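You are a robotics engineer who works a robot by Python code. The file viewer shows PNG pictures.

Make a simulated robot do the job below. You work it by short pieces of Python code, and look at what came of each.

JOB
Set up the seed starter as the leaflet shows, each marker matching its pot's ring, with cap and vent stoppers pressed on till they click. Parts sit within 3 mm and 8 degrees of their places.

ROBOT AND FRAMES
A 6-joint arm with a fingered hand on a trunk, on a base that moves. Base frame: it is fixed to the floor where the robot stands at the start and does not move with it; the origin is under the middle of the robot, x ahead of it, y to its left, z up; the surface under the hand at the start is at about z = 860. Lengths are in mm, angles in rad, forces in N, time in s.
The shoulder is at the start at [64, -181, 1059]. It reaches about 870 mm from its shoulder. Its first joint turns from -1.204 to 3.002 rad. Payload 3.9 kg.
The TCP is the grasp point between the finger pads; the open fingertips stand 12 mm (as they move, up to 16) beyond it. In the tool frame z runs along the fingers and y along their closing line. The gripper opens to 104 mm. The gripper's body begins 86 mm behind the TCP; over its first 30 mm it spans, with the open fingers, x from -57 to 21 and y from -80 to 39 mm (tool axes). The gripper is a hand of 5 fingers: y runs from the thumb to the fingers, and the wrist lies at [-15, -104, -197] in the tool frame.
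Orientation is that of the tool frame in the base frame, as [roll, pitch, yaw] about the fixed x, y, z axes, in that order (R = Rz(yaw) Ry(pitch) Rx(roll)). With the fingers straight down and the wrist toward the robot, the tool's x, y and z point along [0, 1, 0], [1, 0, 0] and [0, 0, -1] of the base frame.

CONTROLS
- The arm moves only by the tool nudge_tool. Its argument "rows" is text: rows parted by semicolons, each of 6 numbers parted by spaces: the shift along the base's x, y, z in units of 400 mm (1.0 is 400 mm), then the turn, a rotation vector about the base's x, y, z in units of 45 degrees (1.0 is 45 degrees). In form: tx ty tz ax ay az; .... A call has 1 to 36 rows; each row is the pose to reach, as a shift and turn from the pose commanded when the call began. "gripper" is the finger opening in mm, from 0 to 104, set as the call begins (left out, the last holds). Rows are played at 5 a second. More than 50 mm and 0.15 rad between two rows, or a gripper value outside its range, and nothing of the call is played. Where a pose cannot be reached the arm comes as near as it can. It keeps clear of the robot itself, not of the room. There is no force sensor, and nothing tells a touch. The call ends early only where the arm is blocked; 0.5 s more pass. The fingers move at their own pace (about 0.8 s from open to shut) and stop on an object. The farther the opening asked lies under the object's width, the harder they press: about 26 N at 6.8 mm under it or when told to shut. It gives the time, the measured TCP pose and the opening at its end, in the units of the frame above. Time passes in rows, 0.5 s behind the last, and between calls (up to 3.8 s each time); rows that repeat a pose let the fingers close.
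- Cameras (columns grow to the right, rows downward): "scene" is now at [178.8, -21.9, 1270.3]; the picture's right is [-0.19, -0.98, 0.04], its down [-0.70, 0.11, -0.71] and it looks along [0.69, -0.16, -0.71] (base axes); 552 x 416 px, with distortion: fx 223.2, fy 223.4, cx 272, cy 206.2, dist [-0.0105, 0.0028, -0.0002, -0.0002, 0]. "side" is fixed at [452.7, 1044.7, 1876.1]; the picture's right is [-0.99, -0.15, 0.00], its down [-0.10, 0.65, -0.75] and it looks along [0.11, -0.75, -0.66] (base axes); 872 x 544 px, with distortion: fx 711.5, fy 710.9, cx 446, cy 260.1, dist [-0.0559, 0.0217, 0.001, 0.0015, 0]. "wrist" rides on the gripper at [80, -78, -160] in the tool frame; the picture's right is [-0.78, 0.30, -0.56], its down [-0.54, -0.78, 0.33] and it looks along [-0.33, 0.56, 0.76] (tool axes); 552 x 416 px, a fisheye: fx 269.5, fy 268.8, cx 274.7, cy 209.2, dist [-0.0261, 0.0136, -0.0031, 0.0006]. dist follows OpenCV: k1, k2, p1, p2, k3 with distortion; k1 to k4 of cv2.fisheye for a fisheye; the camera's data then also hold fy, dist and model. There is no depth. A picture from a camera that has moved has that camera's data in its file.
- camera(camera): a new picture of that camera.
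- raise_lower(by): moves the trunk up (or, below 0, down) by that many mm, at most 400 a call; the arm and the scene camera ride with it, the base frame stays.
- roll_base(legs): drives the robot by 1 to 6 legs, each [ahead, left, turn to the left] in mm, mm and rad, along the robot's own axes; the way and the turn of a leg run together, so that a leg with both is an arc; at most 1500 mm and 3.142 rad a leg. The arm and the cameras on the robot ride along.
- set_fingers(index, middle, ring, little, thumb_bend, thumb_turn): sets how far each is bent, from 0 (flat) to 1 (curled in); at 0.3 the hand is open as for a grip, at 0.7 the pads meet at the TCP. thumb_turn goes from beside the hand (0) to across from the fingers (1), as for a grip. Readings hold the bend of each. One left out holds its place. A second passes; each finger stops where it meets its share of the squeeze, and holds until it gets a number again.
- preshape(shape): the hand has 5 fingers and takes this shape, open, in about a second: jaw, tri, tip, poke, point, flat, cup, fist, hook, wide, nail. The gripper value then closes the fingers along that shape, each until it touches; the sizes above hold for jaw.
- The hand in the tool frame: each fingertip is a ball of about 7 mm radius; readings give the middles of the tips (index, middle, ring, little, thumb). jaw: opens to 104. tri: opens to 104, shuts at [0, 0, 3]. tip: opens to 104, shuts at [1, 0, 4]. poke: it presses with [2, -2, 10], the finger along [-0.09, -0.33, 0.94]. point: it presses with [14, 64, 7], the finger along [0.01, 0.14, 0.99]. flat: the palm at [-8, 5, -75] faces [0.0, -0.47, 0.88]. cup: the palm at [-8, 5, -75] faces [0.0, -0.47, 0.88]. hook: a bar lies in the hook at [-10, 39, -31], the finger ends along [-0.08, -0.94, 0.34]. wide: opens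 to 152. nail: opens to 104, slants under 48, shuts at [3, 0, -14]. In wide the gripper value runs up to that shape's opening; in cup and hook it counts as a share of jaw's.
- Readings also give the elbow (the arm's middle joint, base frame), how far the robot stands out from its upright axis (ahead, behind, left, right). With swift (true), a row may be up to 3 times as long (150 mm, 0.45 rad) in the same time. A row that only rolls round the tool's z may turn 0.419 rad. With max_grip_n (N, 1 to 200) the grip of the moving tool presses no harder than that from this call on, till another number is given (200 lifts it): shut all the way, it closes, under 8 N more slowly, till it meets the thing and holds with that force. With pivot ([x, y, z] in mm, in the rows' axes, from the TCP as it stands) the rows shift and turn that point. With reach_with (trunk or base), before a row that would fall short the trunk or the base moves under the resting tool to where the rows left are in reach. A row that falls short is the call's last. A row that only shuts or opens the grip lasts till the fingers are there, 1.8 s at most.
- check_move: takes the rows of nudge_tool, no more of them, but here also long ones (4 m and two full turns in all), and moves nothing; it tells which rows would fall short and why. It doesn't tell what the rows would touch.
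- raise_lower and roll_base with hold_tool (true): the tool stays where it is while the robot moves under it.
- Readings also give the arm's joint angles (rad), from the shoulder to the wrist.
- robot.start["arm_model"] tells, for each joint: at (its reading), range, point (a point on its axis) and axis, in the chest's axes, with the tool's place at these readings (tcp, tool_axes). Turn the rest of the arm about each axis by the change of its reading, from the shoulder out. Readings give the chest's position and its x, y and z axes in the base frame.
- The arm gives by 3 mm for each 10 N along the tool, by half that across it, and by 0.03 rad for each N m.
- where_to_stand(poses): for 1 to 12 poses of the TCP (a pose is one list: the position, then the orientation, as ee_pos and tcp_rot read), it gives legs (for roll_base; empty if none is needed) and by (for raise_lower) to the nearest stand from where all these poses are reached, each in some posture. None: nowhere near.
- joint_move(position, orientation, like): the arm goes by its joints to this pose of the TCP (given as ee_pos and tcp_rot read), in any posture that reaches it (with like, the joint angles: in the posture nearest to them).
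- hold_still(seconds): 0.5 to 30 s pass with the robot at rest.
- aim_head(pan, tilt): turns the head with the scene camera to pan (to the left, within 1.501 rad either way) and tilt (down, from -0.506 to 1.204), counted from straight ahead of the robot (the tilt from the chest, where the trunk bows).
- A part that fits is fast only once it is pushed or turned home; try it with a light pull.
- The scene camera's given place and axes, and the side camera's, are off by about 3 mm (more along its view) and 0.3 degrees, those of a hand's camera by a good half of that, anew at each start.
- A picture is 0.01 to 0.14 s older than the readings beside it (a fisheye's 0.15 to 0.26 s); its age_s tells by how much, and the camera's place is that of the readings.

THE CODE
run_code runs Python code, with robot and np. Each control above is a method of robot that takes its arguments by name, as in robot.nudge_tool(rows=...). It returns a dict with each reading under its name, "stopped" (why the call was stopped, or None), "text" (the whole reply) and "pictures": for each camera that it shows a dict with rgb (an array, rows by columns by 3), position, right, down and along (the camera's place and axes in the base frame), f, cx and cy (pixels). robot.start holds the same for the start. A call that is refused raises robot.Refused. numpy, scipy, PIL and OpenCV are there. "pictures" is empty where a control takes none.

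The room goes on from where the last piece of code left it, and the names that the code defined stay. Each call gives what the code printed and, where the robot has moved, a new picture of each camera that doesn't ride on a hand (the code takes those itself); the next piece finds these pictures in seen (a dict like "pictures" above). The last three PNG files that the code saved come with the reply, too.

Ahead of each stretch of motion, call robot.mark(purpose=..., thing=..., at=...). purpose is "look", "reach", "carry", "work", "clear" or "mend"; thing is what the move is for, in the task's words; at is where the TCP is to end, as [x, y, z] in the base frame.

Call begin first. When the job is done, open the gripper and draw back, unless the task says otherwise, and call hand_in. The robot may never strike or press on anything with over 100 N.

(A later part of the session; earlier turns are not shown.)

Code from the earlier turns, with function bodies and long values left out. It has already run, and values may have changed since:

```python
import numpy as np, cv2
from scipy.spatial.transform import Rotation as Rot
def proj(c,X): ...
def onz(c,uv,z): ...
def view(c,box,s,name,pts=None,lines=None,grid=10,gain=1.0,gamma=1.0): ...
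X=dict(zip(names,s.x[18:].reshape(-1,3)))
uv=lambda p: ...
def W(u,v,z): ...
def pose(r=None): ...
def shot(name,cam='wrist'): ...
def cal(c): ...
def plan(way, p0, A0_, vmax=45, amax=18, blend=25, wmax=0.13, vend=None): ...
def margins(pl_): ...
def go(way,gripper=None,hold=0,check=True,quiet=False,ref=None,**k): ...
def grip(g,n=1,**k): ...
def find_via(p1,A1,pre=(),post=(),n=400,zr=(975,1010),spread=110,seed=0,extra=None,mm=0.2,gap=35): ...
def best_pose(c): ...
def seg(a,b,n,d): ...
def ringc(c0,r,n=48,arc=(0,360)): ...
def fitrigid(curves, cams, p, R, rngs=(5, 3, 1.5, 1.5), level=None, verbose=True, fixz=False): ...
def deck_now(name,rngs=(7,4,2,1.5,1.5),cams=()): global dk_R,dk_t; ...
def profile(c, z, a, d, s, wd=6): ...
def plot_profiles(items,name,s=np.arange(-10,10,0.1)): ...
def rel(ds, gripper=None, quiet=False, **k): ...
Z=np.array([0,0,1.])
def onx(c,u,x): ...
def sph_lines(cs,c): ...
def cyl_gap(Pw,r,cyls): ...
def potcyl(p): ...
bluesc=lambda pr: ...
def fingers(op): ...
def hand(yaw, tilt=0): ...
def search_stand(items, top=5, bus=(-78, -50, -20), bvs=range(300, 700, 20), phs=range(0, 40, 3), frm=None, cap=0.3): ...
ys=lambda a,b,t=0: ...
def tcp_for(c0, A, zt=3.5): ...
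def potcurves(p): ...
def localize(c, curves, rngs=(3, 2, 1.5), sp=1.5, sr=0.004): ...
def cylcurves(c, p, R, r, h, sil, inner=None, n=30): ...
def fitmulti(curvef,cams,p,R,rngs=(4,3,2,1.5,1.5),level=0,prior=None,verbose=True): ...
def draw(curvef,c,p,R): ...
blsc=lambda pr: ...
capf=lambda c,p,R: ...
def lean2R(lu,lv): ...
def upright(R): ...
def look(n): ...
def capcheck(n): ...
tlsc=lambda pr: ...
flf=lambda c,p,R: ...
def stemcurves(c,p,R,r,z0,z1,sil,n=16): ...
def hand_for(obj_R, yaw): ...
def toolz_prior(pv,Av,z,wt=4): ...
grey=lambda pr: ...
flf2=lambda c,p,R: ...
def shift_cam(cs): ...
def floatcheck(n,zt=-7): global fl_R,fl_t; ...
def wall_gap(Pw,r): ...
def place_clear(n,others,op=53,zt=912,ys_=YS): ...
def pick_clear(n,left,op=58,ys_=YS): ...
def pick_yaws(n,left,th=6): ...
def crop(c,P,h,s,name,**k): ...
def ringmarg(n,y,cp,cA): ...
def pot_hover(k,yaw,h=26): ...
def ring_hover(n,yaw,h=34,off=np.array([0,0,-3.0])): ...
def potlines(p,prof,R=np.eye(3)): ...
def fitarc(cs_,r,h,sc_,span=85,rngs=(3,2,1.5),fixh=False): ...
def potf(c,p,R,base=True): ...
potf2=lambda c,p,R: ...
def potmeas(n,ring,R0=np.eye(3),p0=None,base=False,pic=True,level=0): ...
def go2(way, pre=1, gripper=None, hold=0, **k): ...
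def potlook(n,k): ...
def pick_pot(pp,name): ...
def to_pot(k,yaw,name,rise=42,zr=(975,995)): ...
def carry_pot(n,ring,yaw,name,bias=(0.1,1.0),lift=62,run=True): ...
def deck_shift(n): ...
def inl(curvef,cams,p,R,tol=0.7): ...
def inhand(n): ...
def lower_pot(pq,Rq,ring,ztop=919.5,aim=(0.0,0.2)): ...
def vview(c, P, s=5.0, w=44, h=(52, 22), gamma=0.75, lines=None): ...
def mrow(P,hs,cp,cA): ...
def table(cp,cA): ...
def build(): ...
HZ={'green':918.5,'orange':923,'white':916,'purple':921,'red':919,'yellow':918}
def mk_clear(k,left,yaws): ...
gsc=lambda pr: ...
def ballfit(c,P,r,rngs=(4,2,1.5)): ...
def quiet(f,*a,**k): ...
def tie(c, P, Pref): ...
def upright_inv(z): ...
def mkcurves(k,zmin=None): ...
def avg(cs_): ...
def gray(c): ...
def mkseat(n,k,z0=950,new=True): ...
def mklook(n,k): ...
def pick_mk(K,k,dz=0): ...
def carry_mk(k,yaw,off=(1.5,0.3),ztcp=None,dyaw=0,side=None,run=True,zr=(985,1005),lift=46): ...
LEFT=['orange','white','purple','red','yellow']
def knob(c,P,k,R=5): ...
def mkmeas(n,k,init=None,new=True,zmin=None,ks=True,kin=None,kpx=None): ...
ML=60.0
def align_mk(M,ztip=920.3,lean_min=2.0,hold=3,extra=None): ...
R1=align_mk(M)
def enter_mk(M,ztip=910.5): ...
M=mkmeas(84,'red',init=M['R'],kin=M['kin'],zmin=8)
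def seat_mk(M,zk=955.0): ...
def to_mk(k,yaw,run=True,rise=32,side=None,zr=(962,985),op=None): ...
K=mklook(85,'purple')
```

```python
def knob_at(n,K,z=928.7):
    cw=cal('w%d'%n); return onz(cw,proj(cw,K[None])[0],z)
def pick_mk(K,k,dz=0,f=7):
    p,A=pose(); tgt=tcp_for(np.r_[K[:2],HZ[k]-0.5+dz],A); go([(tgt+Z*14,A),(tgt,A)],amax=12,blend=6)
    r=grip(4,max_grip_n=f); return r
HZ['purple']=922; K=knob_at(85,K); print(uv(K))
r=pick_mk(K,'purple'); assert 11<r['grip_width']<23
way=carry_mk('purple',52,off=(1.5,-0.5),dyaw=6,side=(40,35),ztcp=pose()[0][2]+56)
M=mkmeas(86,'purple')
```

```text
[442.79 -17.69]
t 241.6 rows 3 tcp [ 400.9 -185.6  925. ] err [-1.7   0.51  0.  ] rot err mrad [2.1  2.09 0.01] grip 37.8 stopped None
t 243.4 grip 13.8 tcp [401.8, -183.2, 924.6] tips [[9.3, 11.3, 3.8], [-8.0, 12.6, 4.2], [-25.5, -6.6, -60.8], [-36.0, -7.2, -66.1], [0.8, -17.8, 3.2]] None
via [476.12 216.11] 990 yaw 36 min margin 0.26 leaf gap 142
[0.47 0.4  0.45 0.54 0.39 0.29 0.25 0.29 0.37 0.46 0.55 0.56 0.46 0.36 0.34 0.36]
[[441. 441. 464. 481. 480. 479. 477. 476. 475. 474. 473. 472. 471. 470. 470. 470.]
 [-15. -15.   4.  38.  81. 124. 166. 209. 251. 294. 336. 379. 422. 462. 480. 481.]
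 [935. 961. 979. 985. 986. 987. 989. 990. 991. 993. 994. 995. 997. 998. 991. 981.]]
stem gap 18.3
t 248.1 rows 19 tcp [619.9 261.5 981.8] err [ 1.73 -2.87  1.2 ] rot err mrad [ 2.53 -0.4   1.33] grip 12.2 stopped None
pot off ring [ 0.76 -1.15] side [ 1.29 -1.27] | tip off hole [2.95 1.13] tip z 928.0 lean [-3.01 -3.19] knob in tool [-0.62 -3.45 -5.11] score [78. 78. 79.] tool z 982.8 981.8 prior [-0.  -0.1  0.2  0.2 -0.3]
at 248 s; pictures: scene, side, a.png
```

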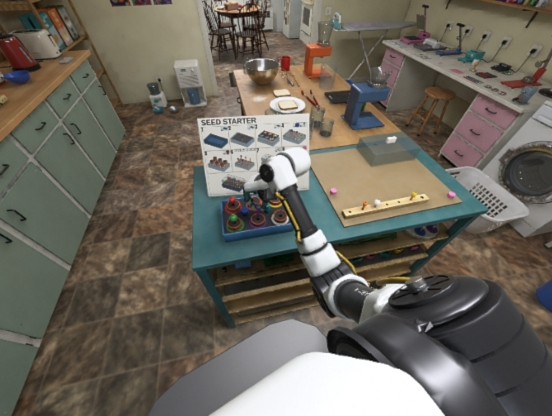

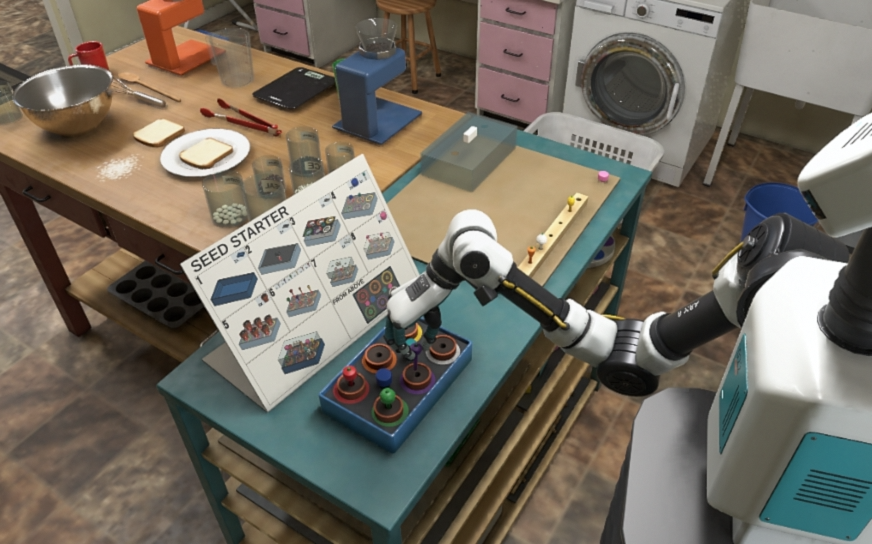

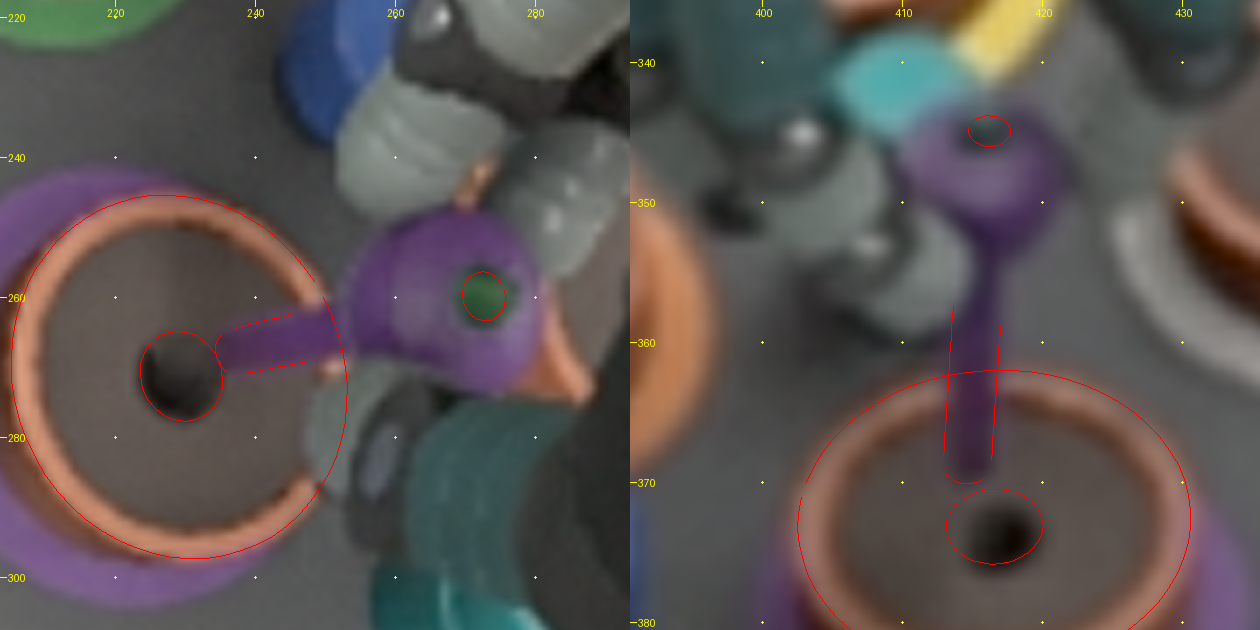

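```python
R1=align_mk(M); M=mkmeas(87,'purple',init=R1,kin=M['kin'])
```

```text
t 249.1 moved uv [-0.41  3.08] dz -8.3 z 973.5 grip 12.6 None
pot off ring [ 0.8  -1.15] side [ 1.32 -1.26] | tip off hole [ 1.24 -0.72] tip z 918.7 lean [ 0.3 -0.2] knob in tool [-1.02 -3.15 -4.51] score [74.] tool z 973.9 973.5 prior [-0.  -0.1 -0.1  0.2 -0.6]
at 249 s; pictures: scene, side, a.png
```

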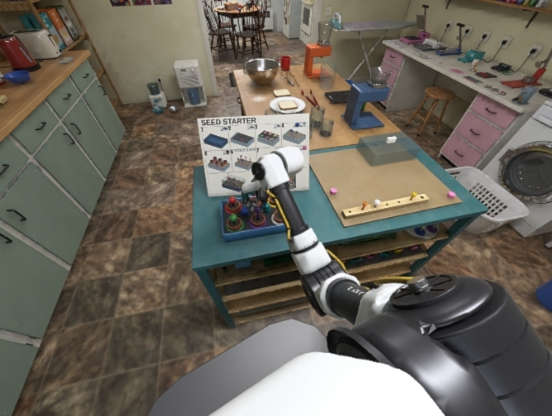

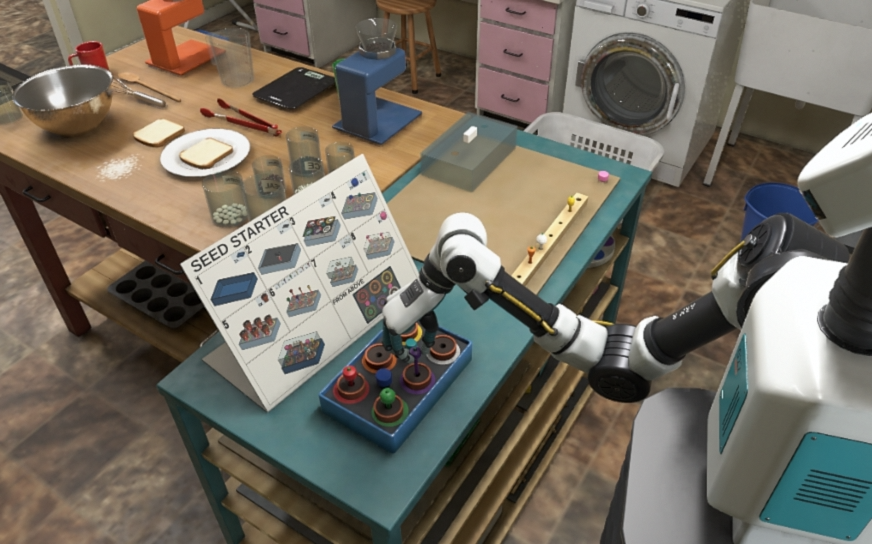

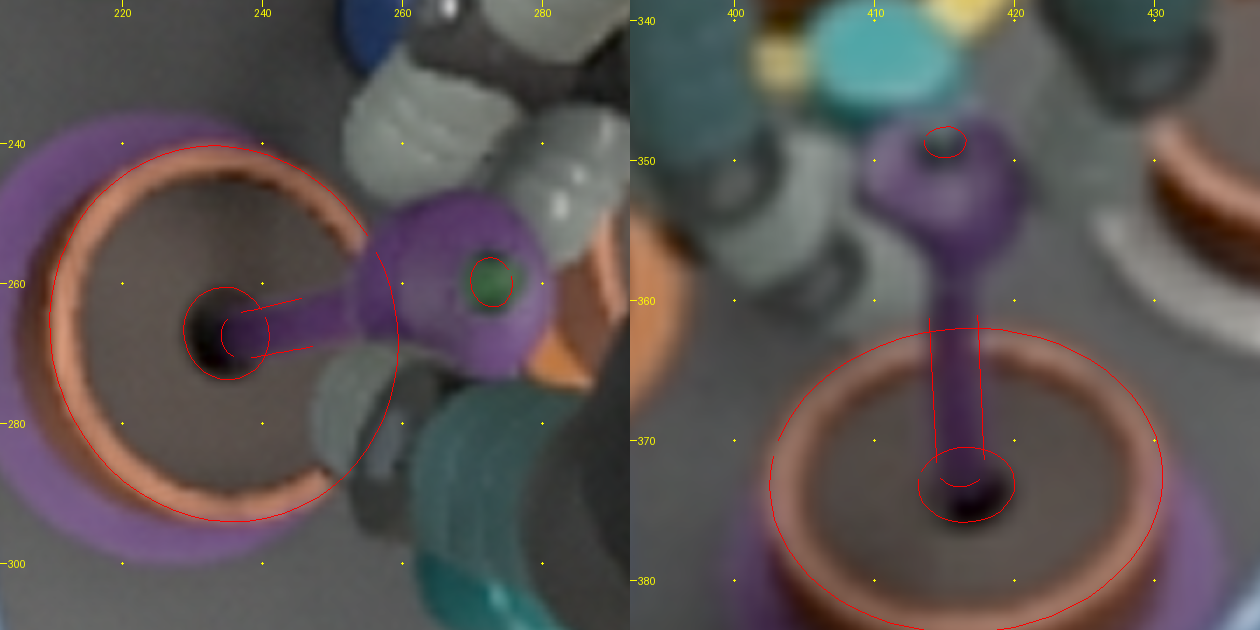

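```python
enter_mk(M,ztip=909.5); M=mkmeas(88,'purple',init=M['R'],kin=M['kin'],zmin=9)
```

```text
t 250.3 moved uv [-1.93  1.26] dz -10.6 z 962.9 grip 12.6 None
pot off ring [ 0.75 -1.15] side [ 0.99 -1.17] | tip off hole [-1.25  0.42] tip z 906.3 lean [2.35 0.48] knob in tool [-1.9  -1.96 -2.4 ] score [54.] tool z 963.7 962.9 prior [ 0.  -0.  -0.3  0.1 -0. ]
at 250 s; pictures: scene, side, a.png
```

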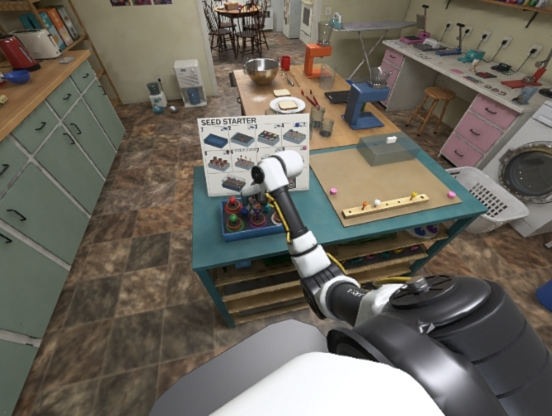

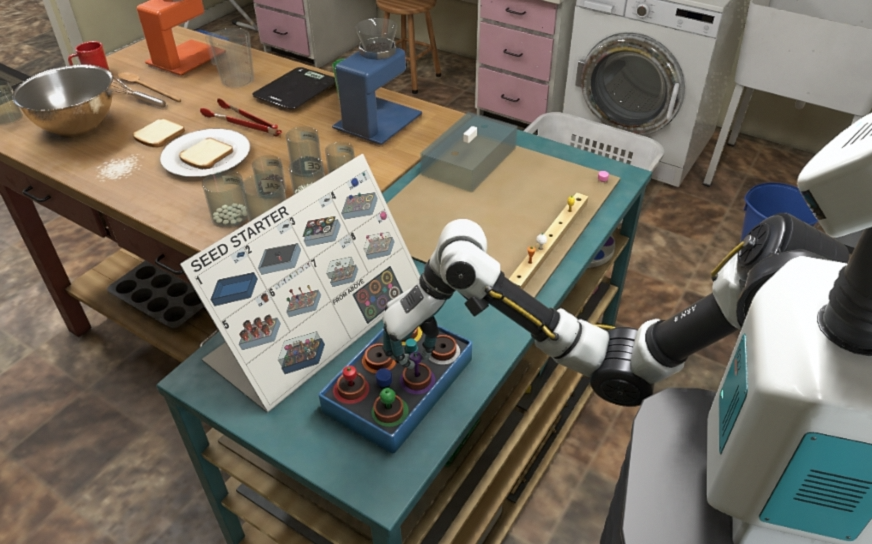

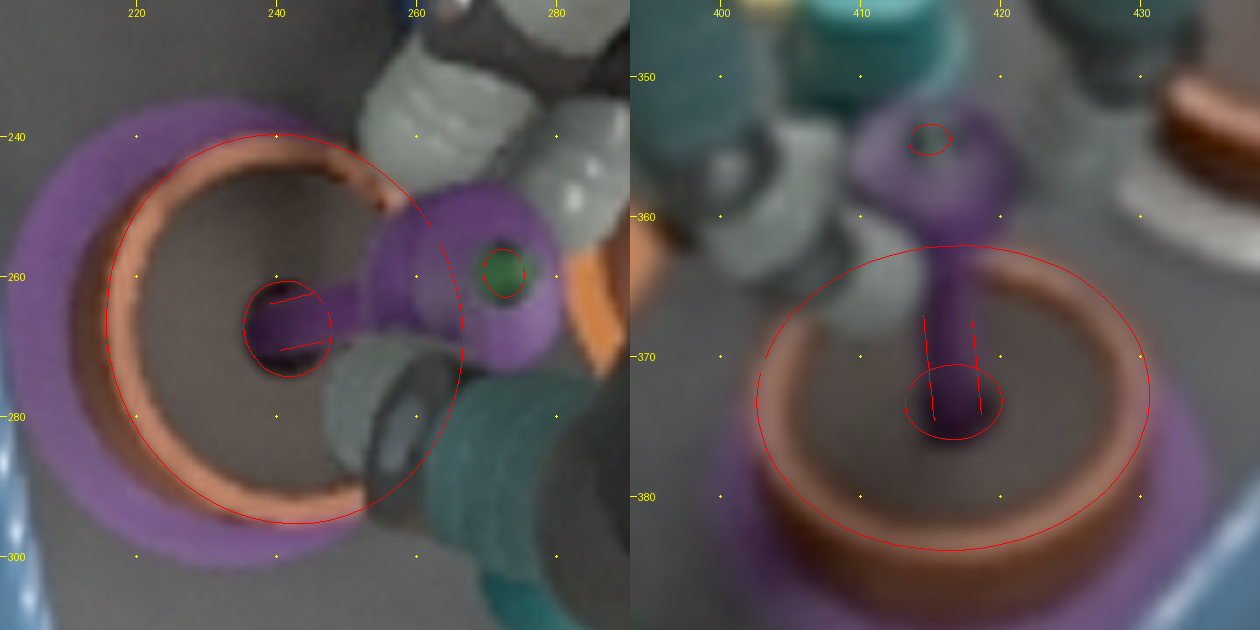

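```python
seat_mk(M,zk=954); LEFT.remove('purple')
way=to_mk('orange',52,op=33); K=mklook(89,'orange')
```

```text
t 251.1 moved uv [-1.05 -0.87] dz -11.6 z 951.3 grip 12.6 None
via [459.75 339.07] 975 yaw 52 min margin 0.28 leaf gap 149
[0.3  0.28 0.37 0.49 0.61 0.53 0.45 0.38 0.36 0.4  0.49 0.54]
[[469. 469. 466. 463. 460. 457. 454. 451. 448. 445. 444. 443.]
 [482. 471. 428. 383. 339. 295. 251. 207. 163. 119.  91.  86.]
 [964. 982. 980. 978. 975. 972. 969. 967. 964. 961. 957. 949.]]
t 255.9 rows 17 tcp [442.6 -88.4 948.1] err [ 0.13  1.64 -0.9 ] rot err mrad [ 0.85  4.6  -1.66] grip 32.8 stopped None
knob [441.43  85.9 ] prior [441.94  84.7 ] in tool [-0.14 -2.16 18.11]
at 256 s; pictures: scene, side, a.png
```

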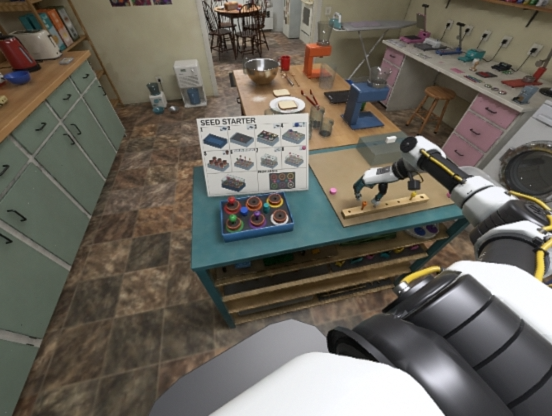

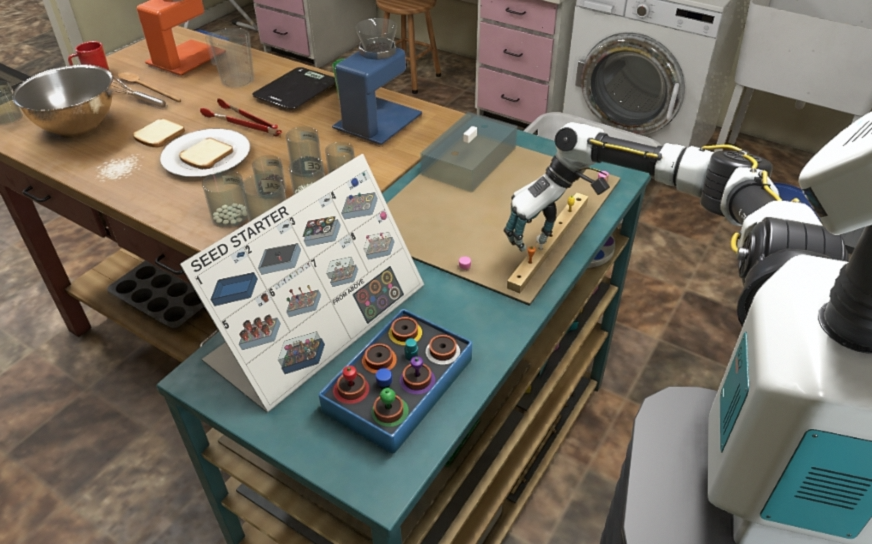

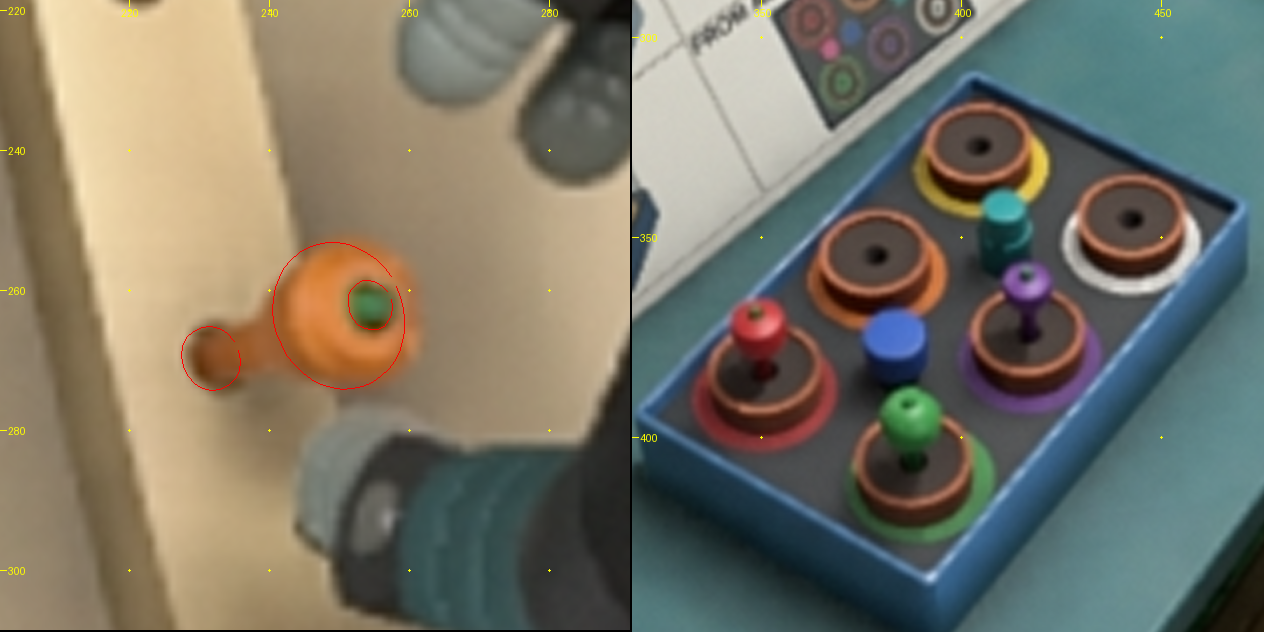

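```python
K=knob_at(89,K,929); HZ['orange']=923
r=pick_mk(K,'orange'); print(r['grip_width']); assert 6<r['grip_width']<20
w=shot('w90'); view(cal(w),(225,220,305,300),6,'b.png',gamma=.8)
way=carry_mk('orange',50,off=(1.5,-1.0),dyaw=3,ztcp=pose()[0][2]+55)
M=mkmeas(91,'orange')
```

```text
t 256.9 rows 3 tcp [440.4 -90.1 925.6] err [-1.31 -0.25 -0.4 ] rot err mrad [0. 0. 0.] grip 32.8 stopped None
t 258.7 grip 10.2 tcp [440.4, -90.2, 925.7] tips [[9.0, 12.2, 4.8], [-9.2, 11.9, 2.6], [-24.7, -6.3, -61.3], [-36.2, -7.8, -67.1], [0.1, -10.3, 2.8]] None
10.2
via [512.36 333.64] 988 yaw 51 min margin 0.38 leaf gap 100
[0.6  0.49 0.44 0.47 0.54 0.63 0.65 0.56 0.48 0.41 0.37 0.38 0.4 ]
[[441. 441. 451. 463. 475. 487. 500. 512. 524. 536. 548. 553. 553.]
 [ 85.  85. 118. 161. 204. 246. 289. 332. 374. 417. 458. 477. 477.]
 [937. 963. 974. 977. 980. 982. 985. 988. 991. 994. 997. 991. 981.]]
stem gap 18.5
t 262.7 rows 16 tcp [694.3 226.5 981.7] err [ 0.37 -2.47  1.  ] rot err mrad [-3.69 -3.73  6.24] grip 10.0 stopped None
pot off ring [-0.02 -0.2 ] side [ 0.38 -0.73] | tip off hole [ 2.87 -0.5 ] tip z 929.7 lean [-0.16  1.26] knob in tool [ 0.55  1.53 -7.61] score [85. 85. 85.] tool z 982.1 981.7 prior [ 0.  -0.1  0.6  0.2 -0.1]
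at 263 s; pictures: scene, side, b.png, a.png
```

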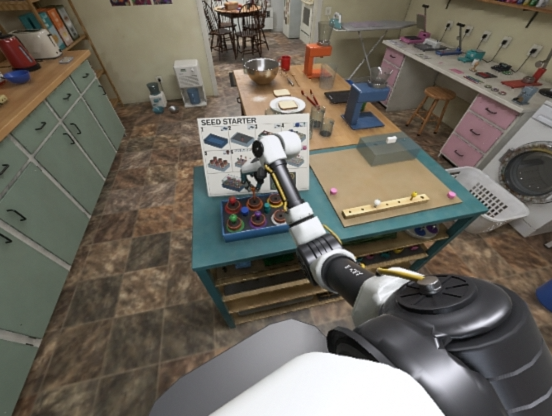

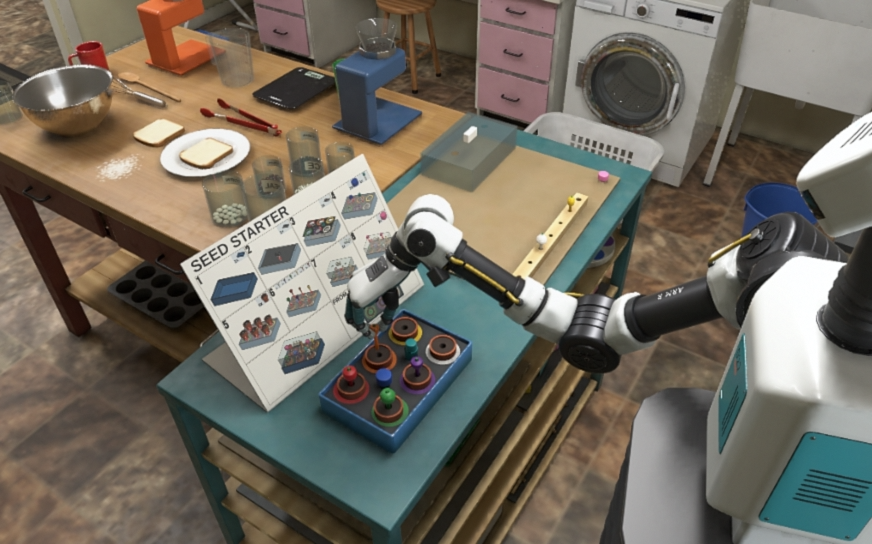

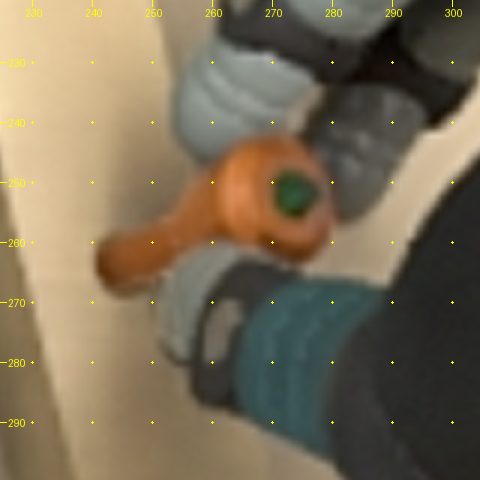

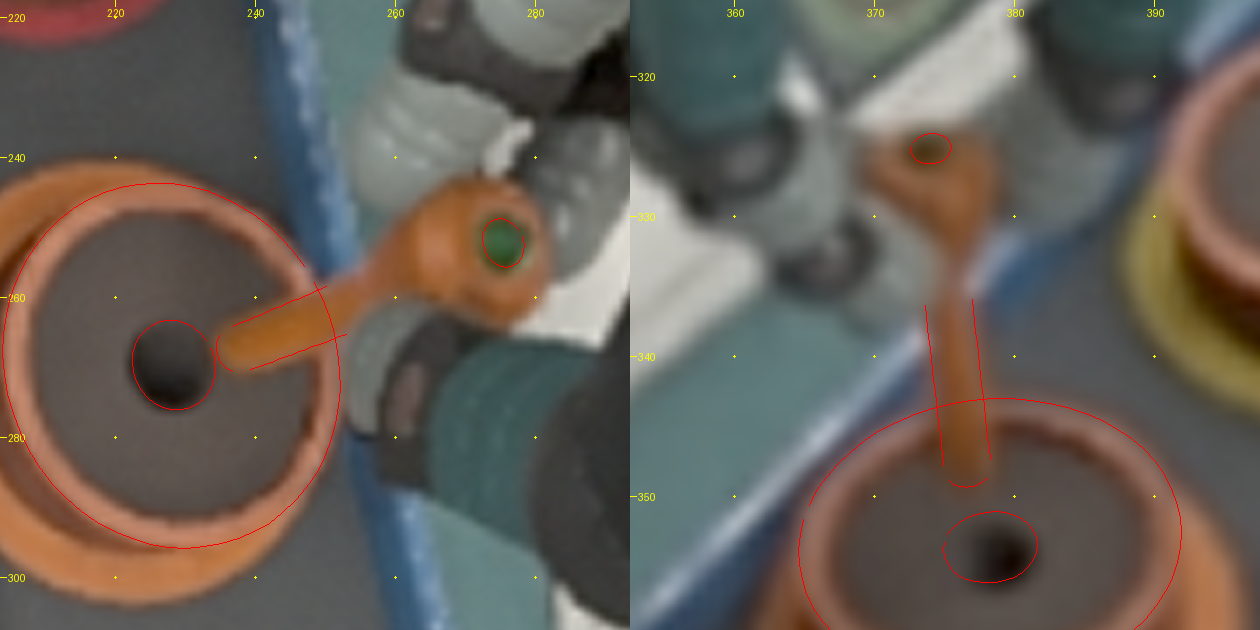

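```python
R1=align_mk(M); M=mkmeas(92,'orange',init=R1,kin=M['kin'])
import shutil; shutil.copy('a.png','b.png')
if np.linalg.norm((M['T']-M['H'])[:2])<2.0 and M['R'][2,2]>0.998:
    enter_mk(M,ztip=909.5); M=mkmeas(93,'orange',init=M['R'],kin=M['kin'],zmin=9)
```

```text
t 263.7 moved uv [-2.94  0.84] dz -9.0 z 972.7 grip 10.0 None
pot off ring [-0.12 -0.1 ] side [ 0.32 -0.76] | tip off hole [ 0.14 -1.33] tip z 919.7 lean [0.04 1.34] knob in tool [ 0.03  2.2  -6.44] score [82.] tool z 973.2 972.7 prior [ 0.  -0.1 -0.1  0.3 -0.1]
t 264.8 moved uv [-0.58  1.92] dz -9.9 z 962.8 grip 10.0 None
pot off ring [-0.05 -0.24] side [ 0.5 -0.7] | tip off hole [-1.34  0.51] tip z 909.0 lean [1.83 1.24] knob in tool [-0.49  2.48 -6.07] score [49.] tool z 962.9 962.8 prior [ 0.  -0.  -0.   0.1  0. ]
at 265 s; pictures: scene, side, b.png, a.png
```

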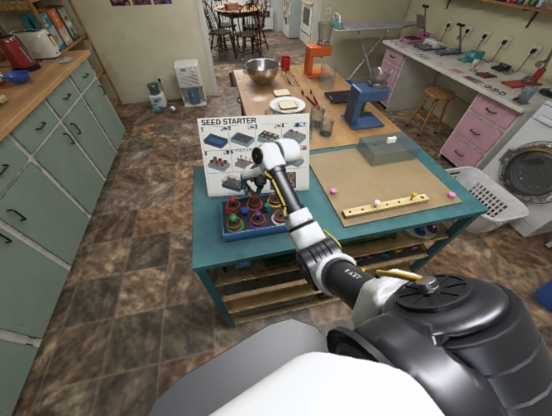

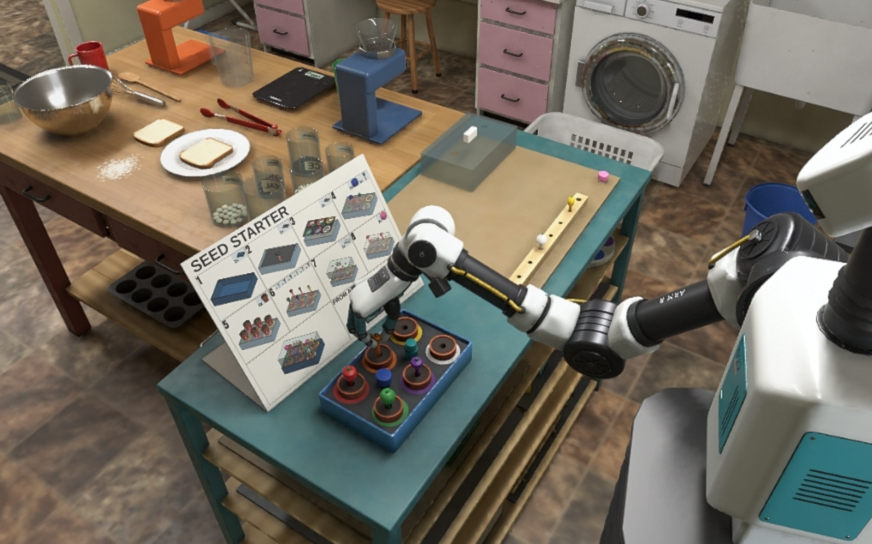

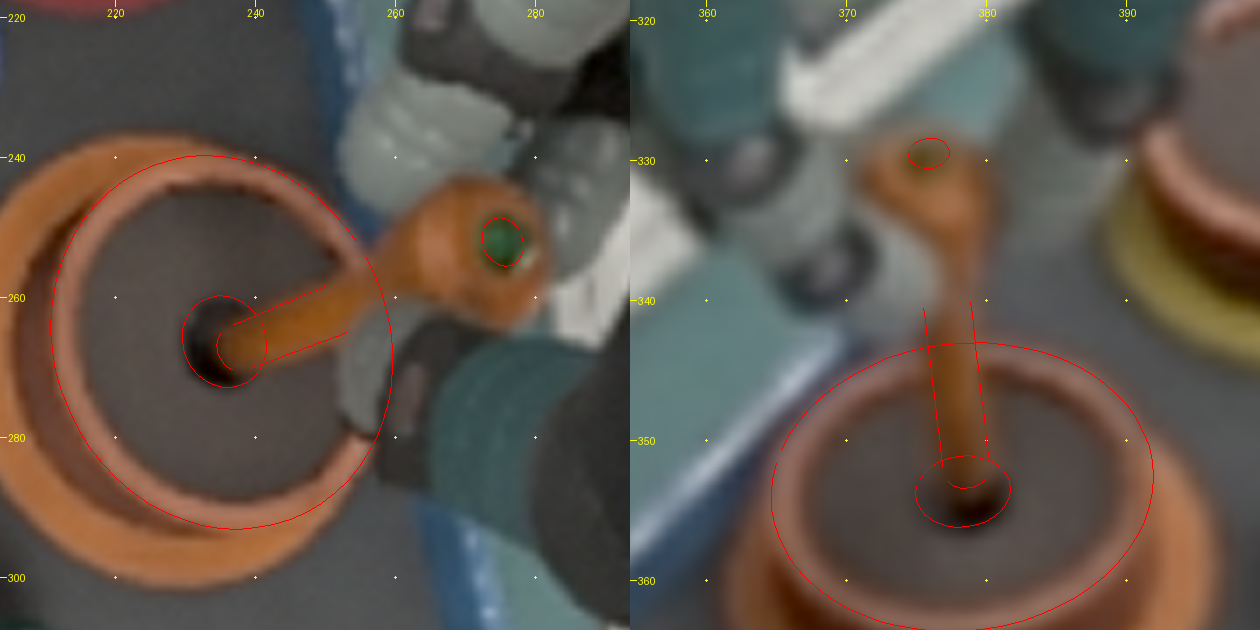

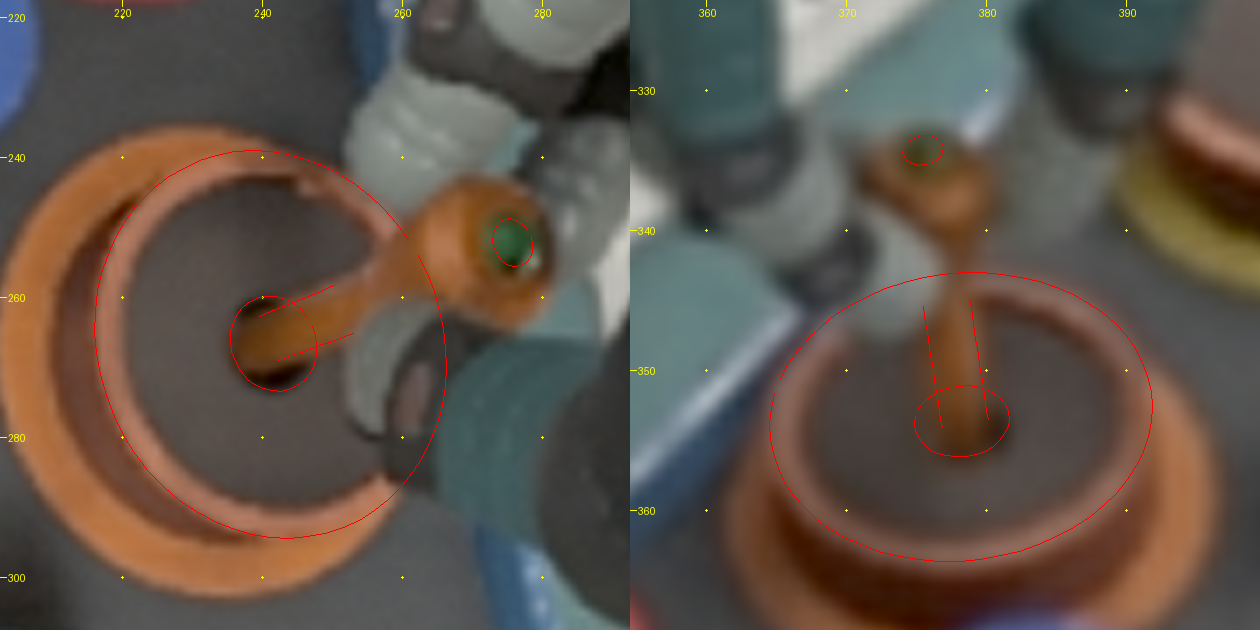

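```python
seat_mk(M,zk=954.5); LEFT.remove('orange')
way=to_mk('white',38,op=36); K=mklook(94,'white')
```

```text
t 265.6 moved uv [-0.24 -1.51] dz -14.6 z 948.2 grip 10.2 None
via [483.69 202.22] 966 yaw 40 min margin 0.33 leaf gap 92
[0.42 0.41 0.45 0.51 0.59 0.68 0.66 0.55 0.45 0.37 0.33 0.35 0.42 0.48]
[[551. 549. 539. 529. 519. 509. 499. 489. 479. 469. 459. 449. 443. 442.]
 [476. 468. 428. 387. 346. 306. 265. 225. 184. 143. 103.  62.  37.  33.]
 [960. 979. 978. 975. 973. 971. 969. 967. 965. 963. 962. 960. 956. 949.]]
t 271.1 rows 19 tcp [ 421.  -139.9  948. ] err [ 0.09 -1.05 -1.  ] rot err mrad [ 1.94  4.26 -2.32] grip 36.9 stopped None
knob [442.55  32.98] prior [441.89  33.02] in tool [ 0.79  0.8  18.  ]
at 271 s; pictures: scene, side, a.png
```

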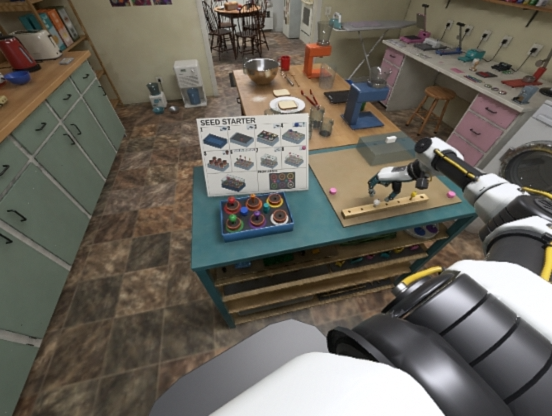

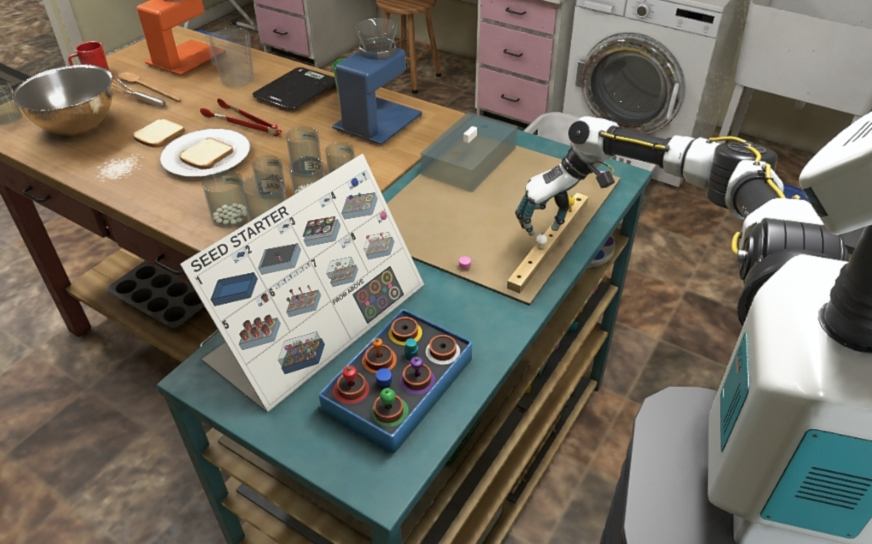

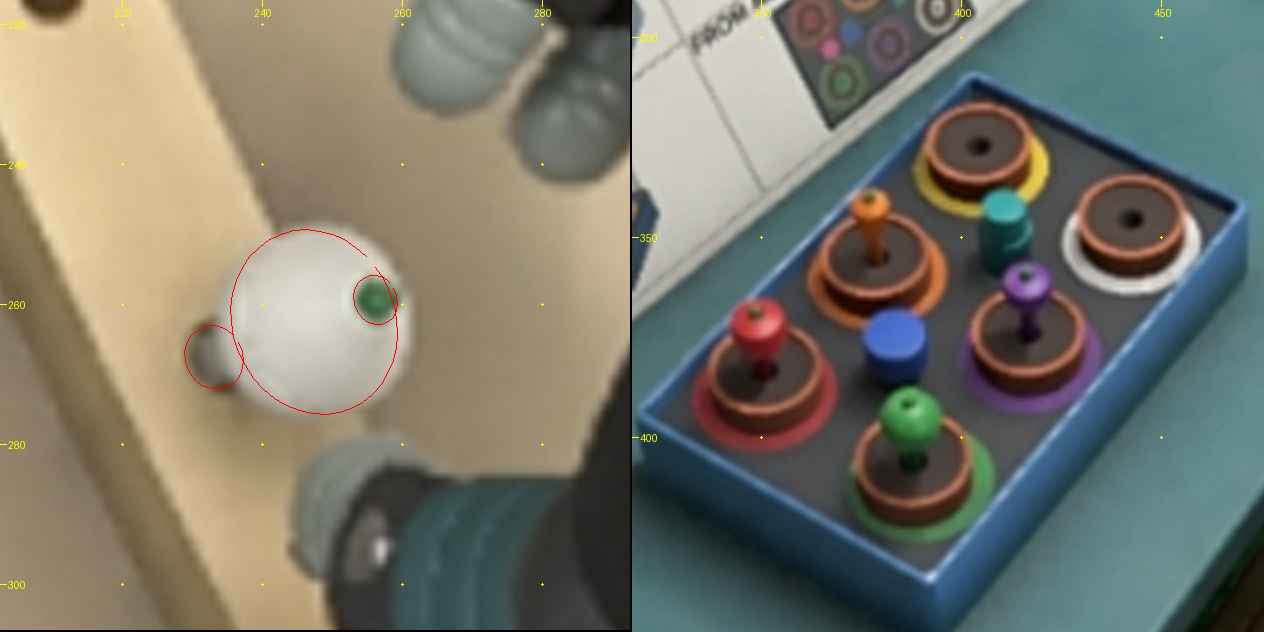

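```python
K=knob_at(94,K,929.7); HZ['white']=915.5
r=pick_mk(K,'white'); assert 12<r['grip_width']<24
way=carry_mk('white',46,off=(0.5,-0.5),dyaw=5,ztcp=pose()[0][2]+55)
M=mkmeas(95,'white')
```

```text
t 272.1 rows 3 tcp [ 421.5 -138.3  919.2] err [-0.54  0.9   0.7 ] rot err mrad [1.93 0.53 0.  ] grip 36.9 stopped None
t 273.5 grip 14.6 tcp [421.4, -138.5, 919.5] tips [[9.2, 12.0, 4.3], [-9.1, 11.6, 4.3], [-24.6, -6.8, -54.8], [-36.9, -8.0, -61.6], [0.1, -19.3, 4.1]] None
via [465.26 215.21] 985 yaw 45 min margin 0.21 leaf gap 148
[0.49 0.52 0.37 0.25 0.21 0.25 0.32 0.39 0.47 0.54 0.53 0.53 0.54]
[[442. 442. 446. 451. 456. 461. 465. 465. 466. 466. 466. 466. 466.]
 [ 33.  33.  61. 101. 142. 182. 222. 263. 304. 345. 384. 401. 401.]
 [930. 954. 969. 973. 977. 982. 986. 987. 989. 990. 992. 984. 974.]]
stem gap 42.8
t 277.5 rows 16 tcp [585.1 192.8 972.7] err [ 1.2   0.55 -1.8 ] rot err mrad [ 3.66 -3.42 -3.95] grip 13.4 stopped None
pot off ring [ 0.39 -1.44] side [ 0.41 -1.68] | tip off hole [-1.44  1.7 ] tip z 926.0 lean [0.37 1.28] knob in tool [ 0.36  0.38 -9.55] score [63. 63. 65.] tool z 976.4 972.7 prior [-0.   0.   0.1 -0.2  0.1]
at 277 s; pictures: scene, side, a.png
```

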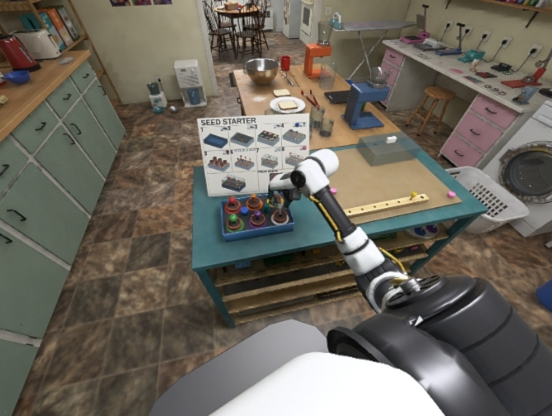

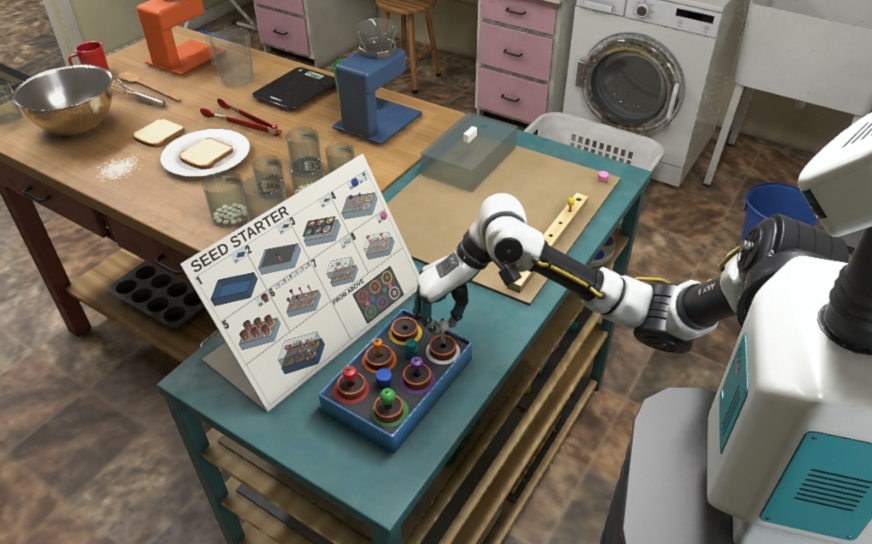

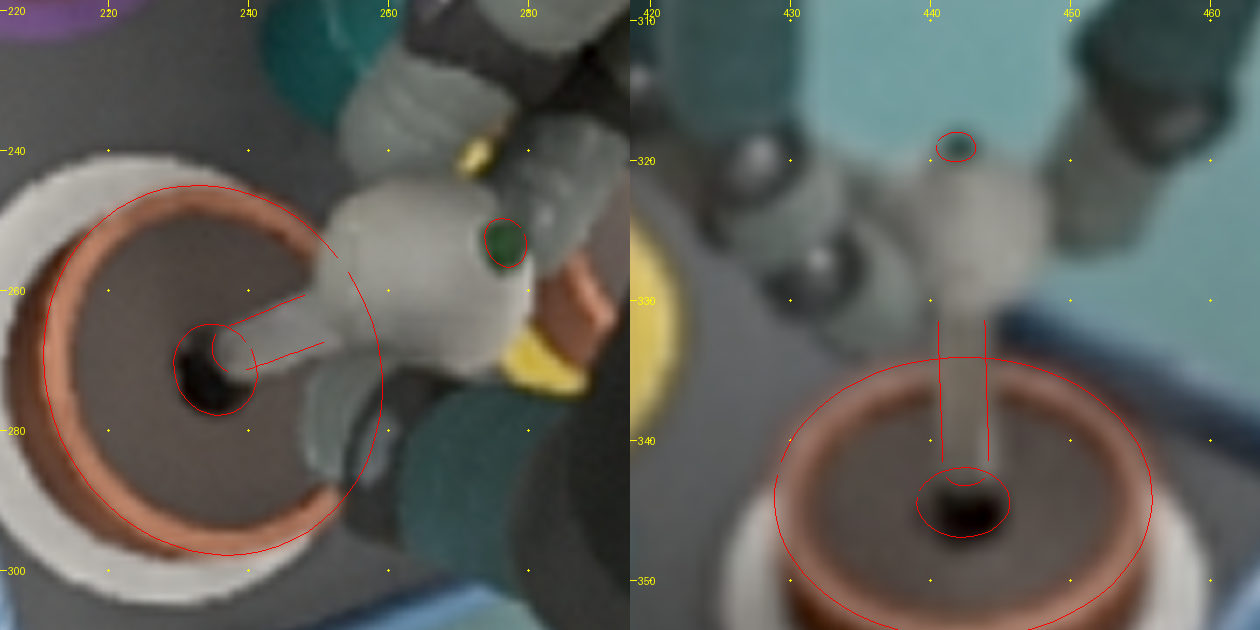

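```python
R1=align_mk(M); M=mkmeas(96,'white',init=R1,kin=M['kin']); shutil.copy('a.png','b.png')
if np.linalg.norm((M['T']-M['H'])[:2])<2.0 and M['R'][2,2]>0.998:
    enter_mk(M,ztip=909.5); M=mkmeas(97,'white',init=M['R'],kin=M['kin'],zmin=9)
```

```text
t 278.5 moved uv [ 0.25 -0.87] dz -4.4 z 968.3 grip 13.4 None
pot off ring [ 0.4  -1.36] side [ 0.36 -1.58] | tip off hole [-0.95 -0.43] tip z 920.3 lean [1.27 1.01] knob in tool [  0.33  -0.08 -10.28] score [54.] tool z 970.0 968.3 prior [-0.1  0.   0.2 -0.2 -0. ]
t 279.6 moved uv [ 1.  -1.1] dz -9.9 z 958.4 grip 13.4 None
pot off ring [ 0.19 -1.35] side [ 0.43 -1.31] | tip off hole [-0.62  0.4 ] tip z 911.0 lean [1.49 0.72] knob in tool [  1.02  -0.81 -11.35] score [35.] tool z 959.6 958.4 prior [-0.1  0.   0.3 -0.3 -0.3]
at 280 s; pictures: scene, side, b.png, a.png
```

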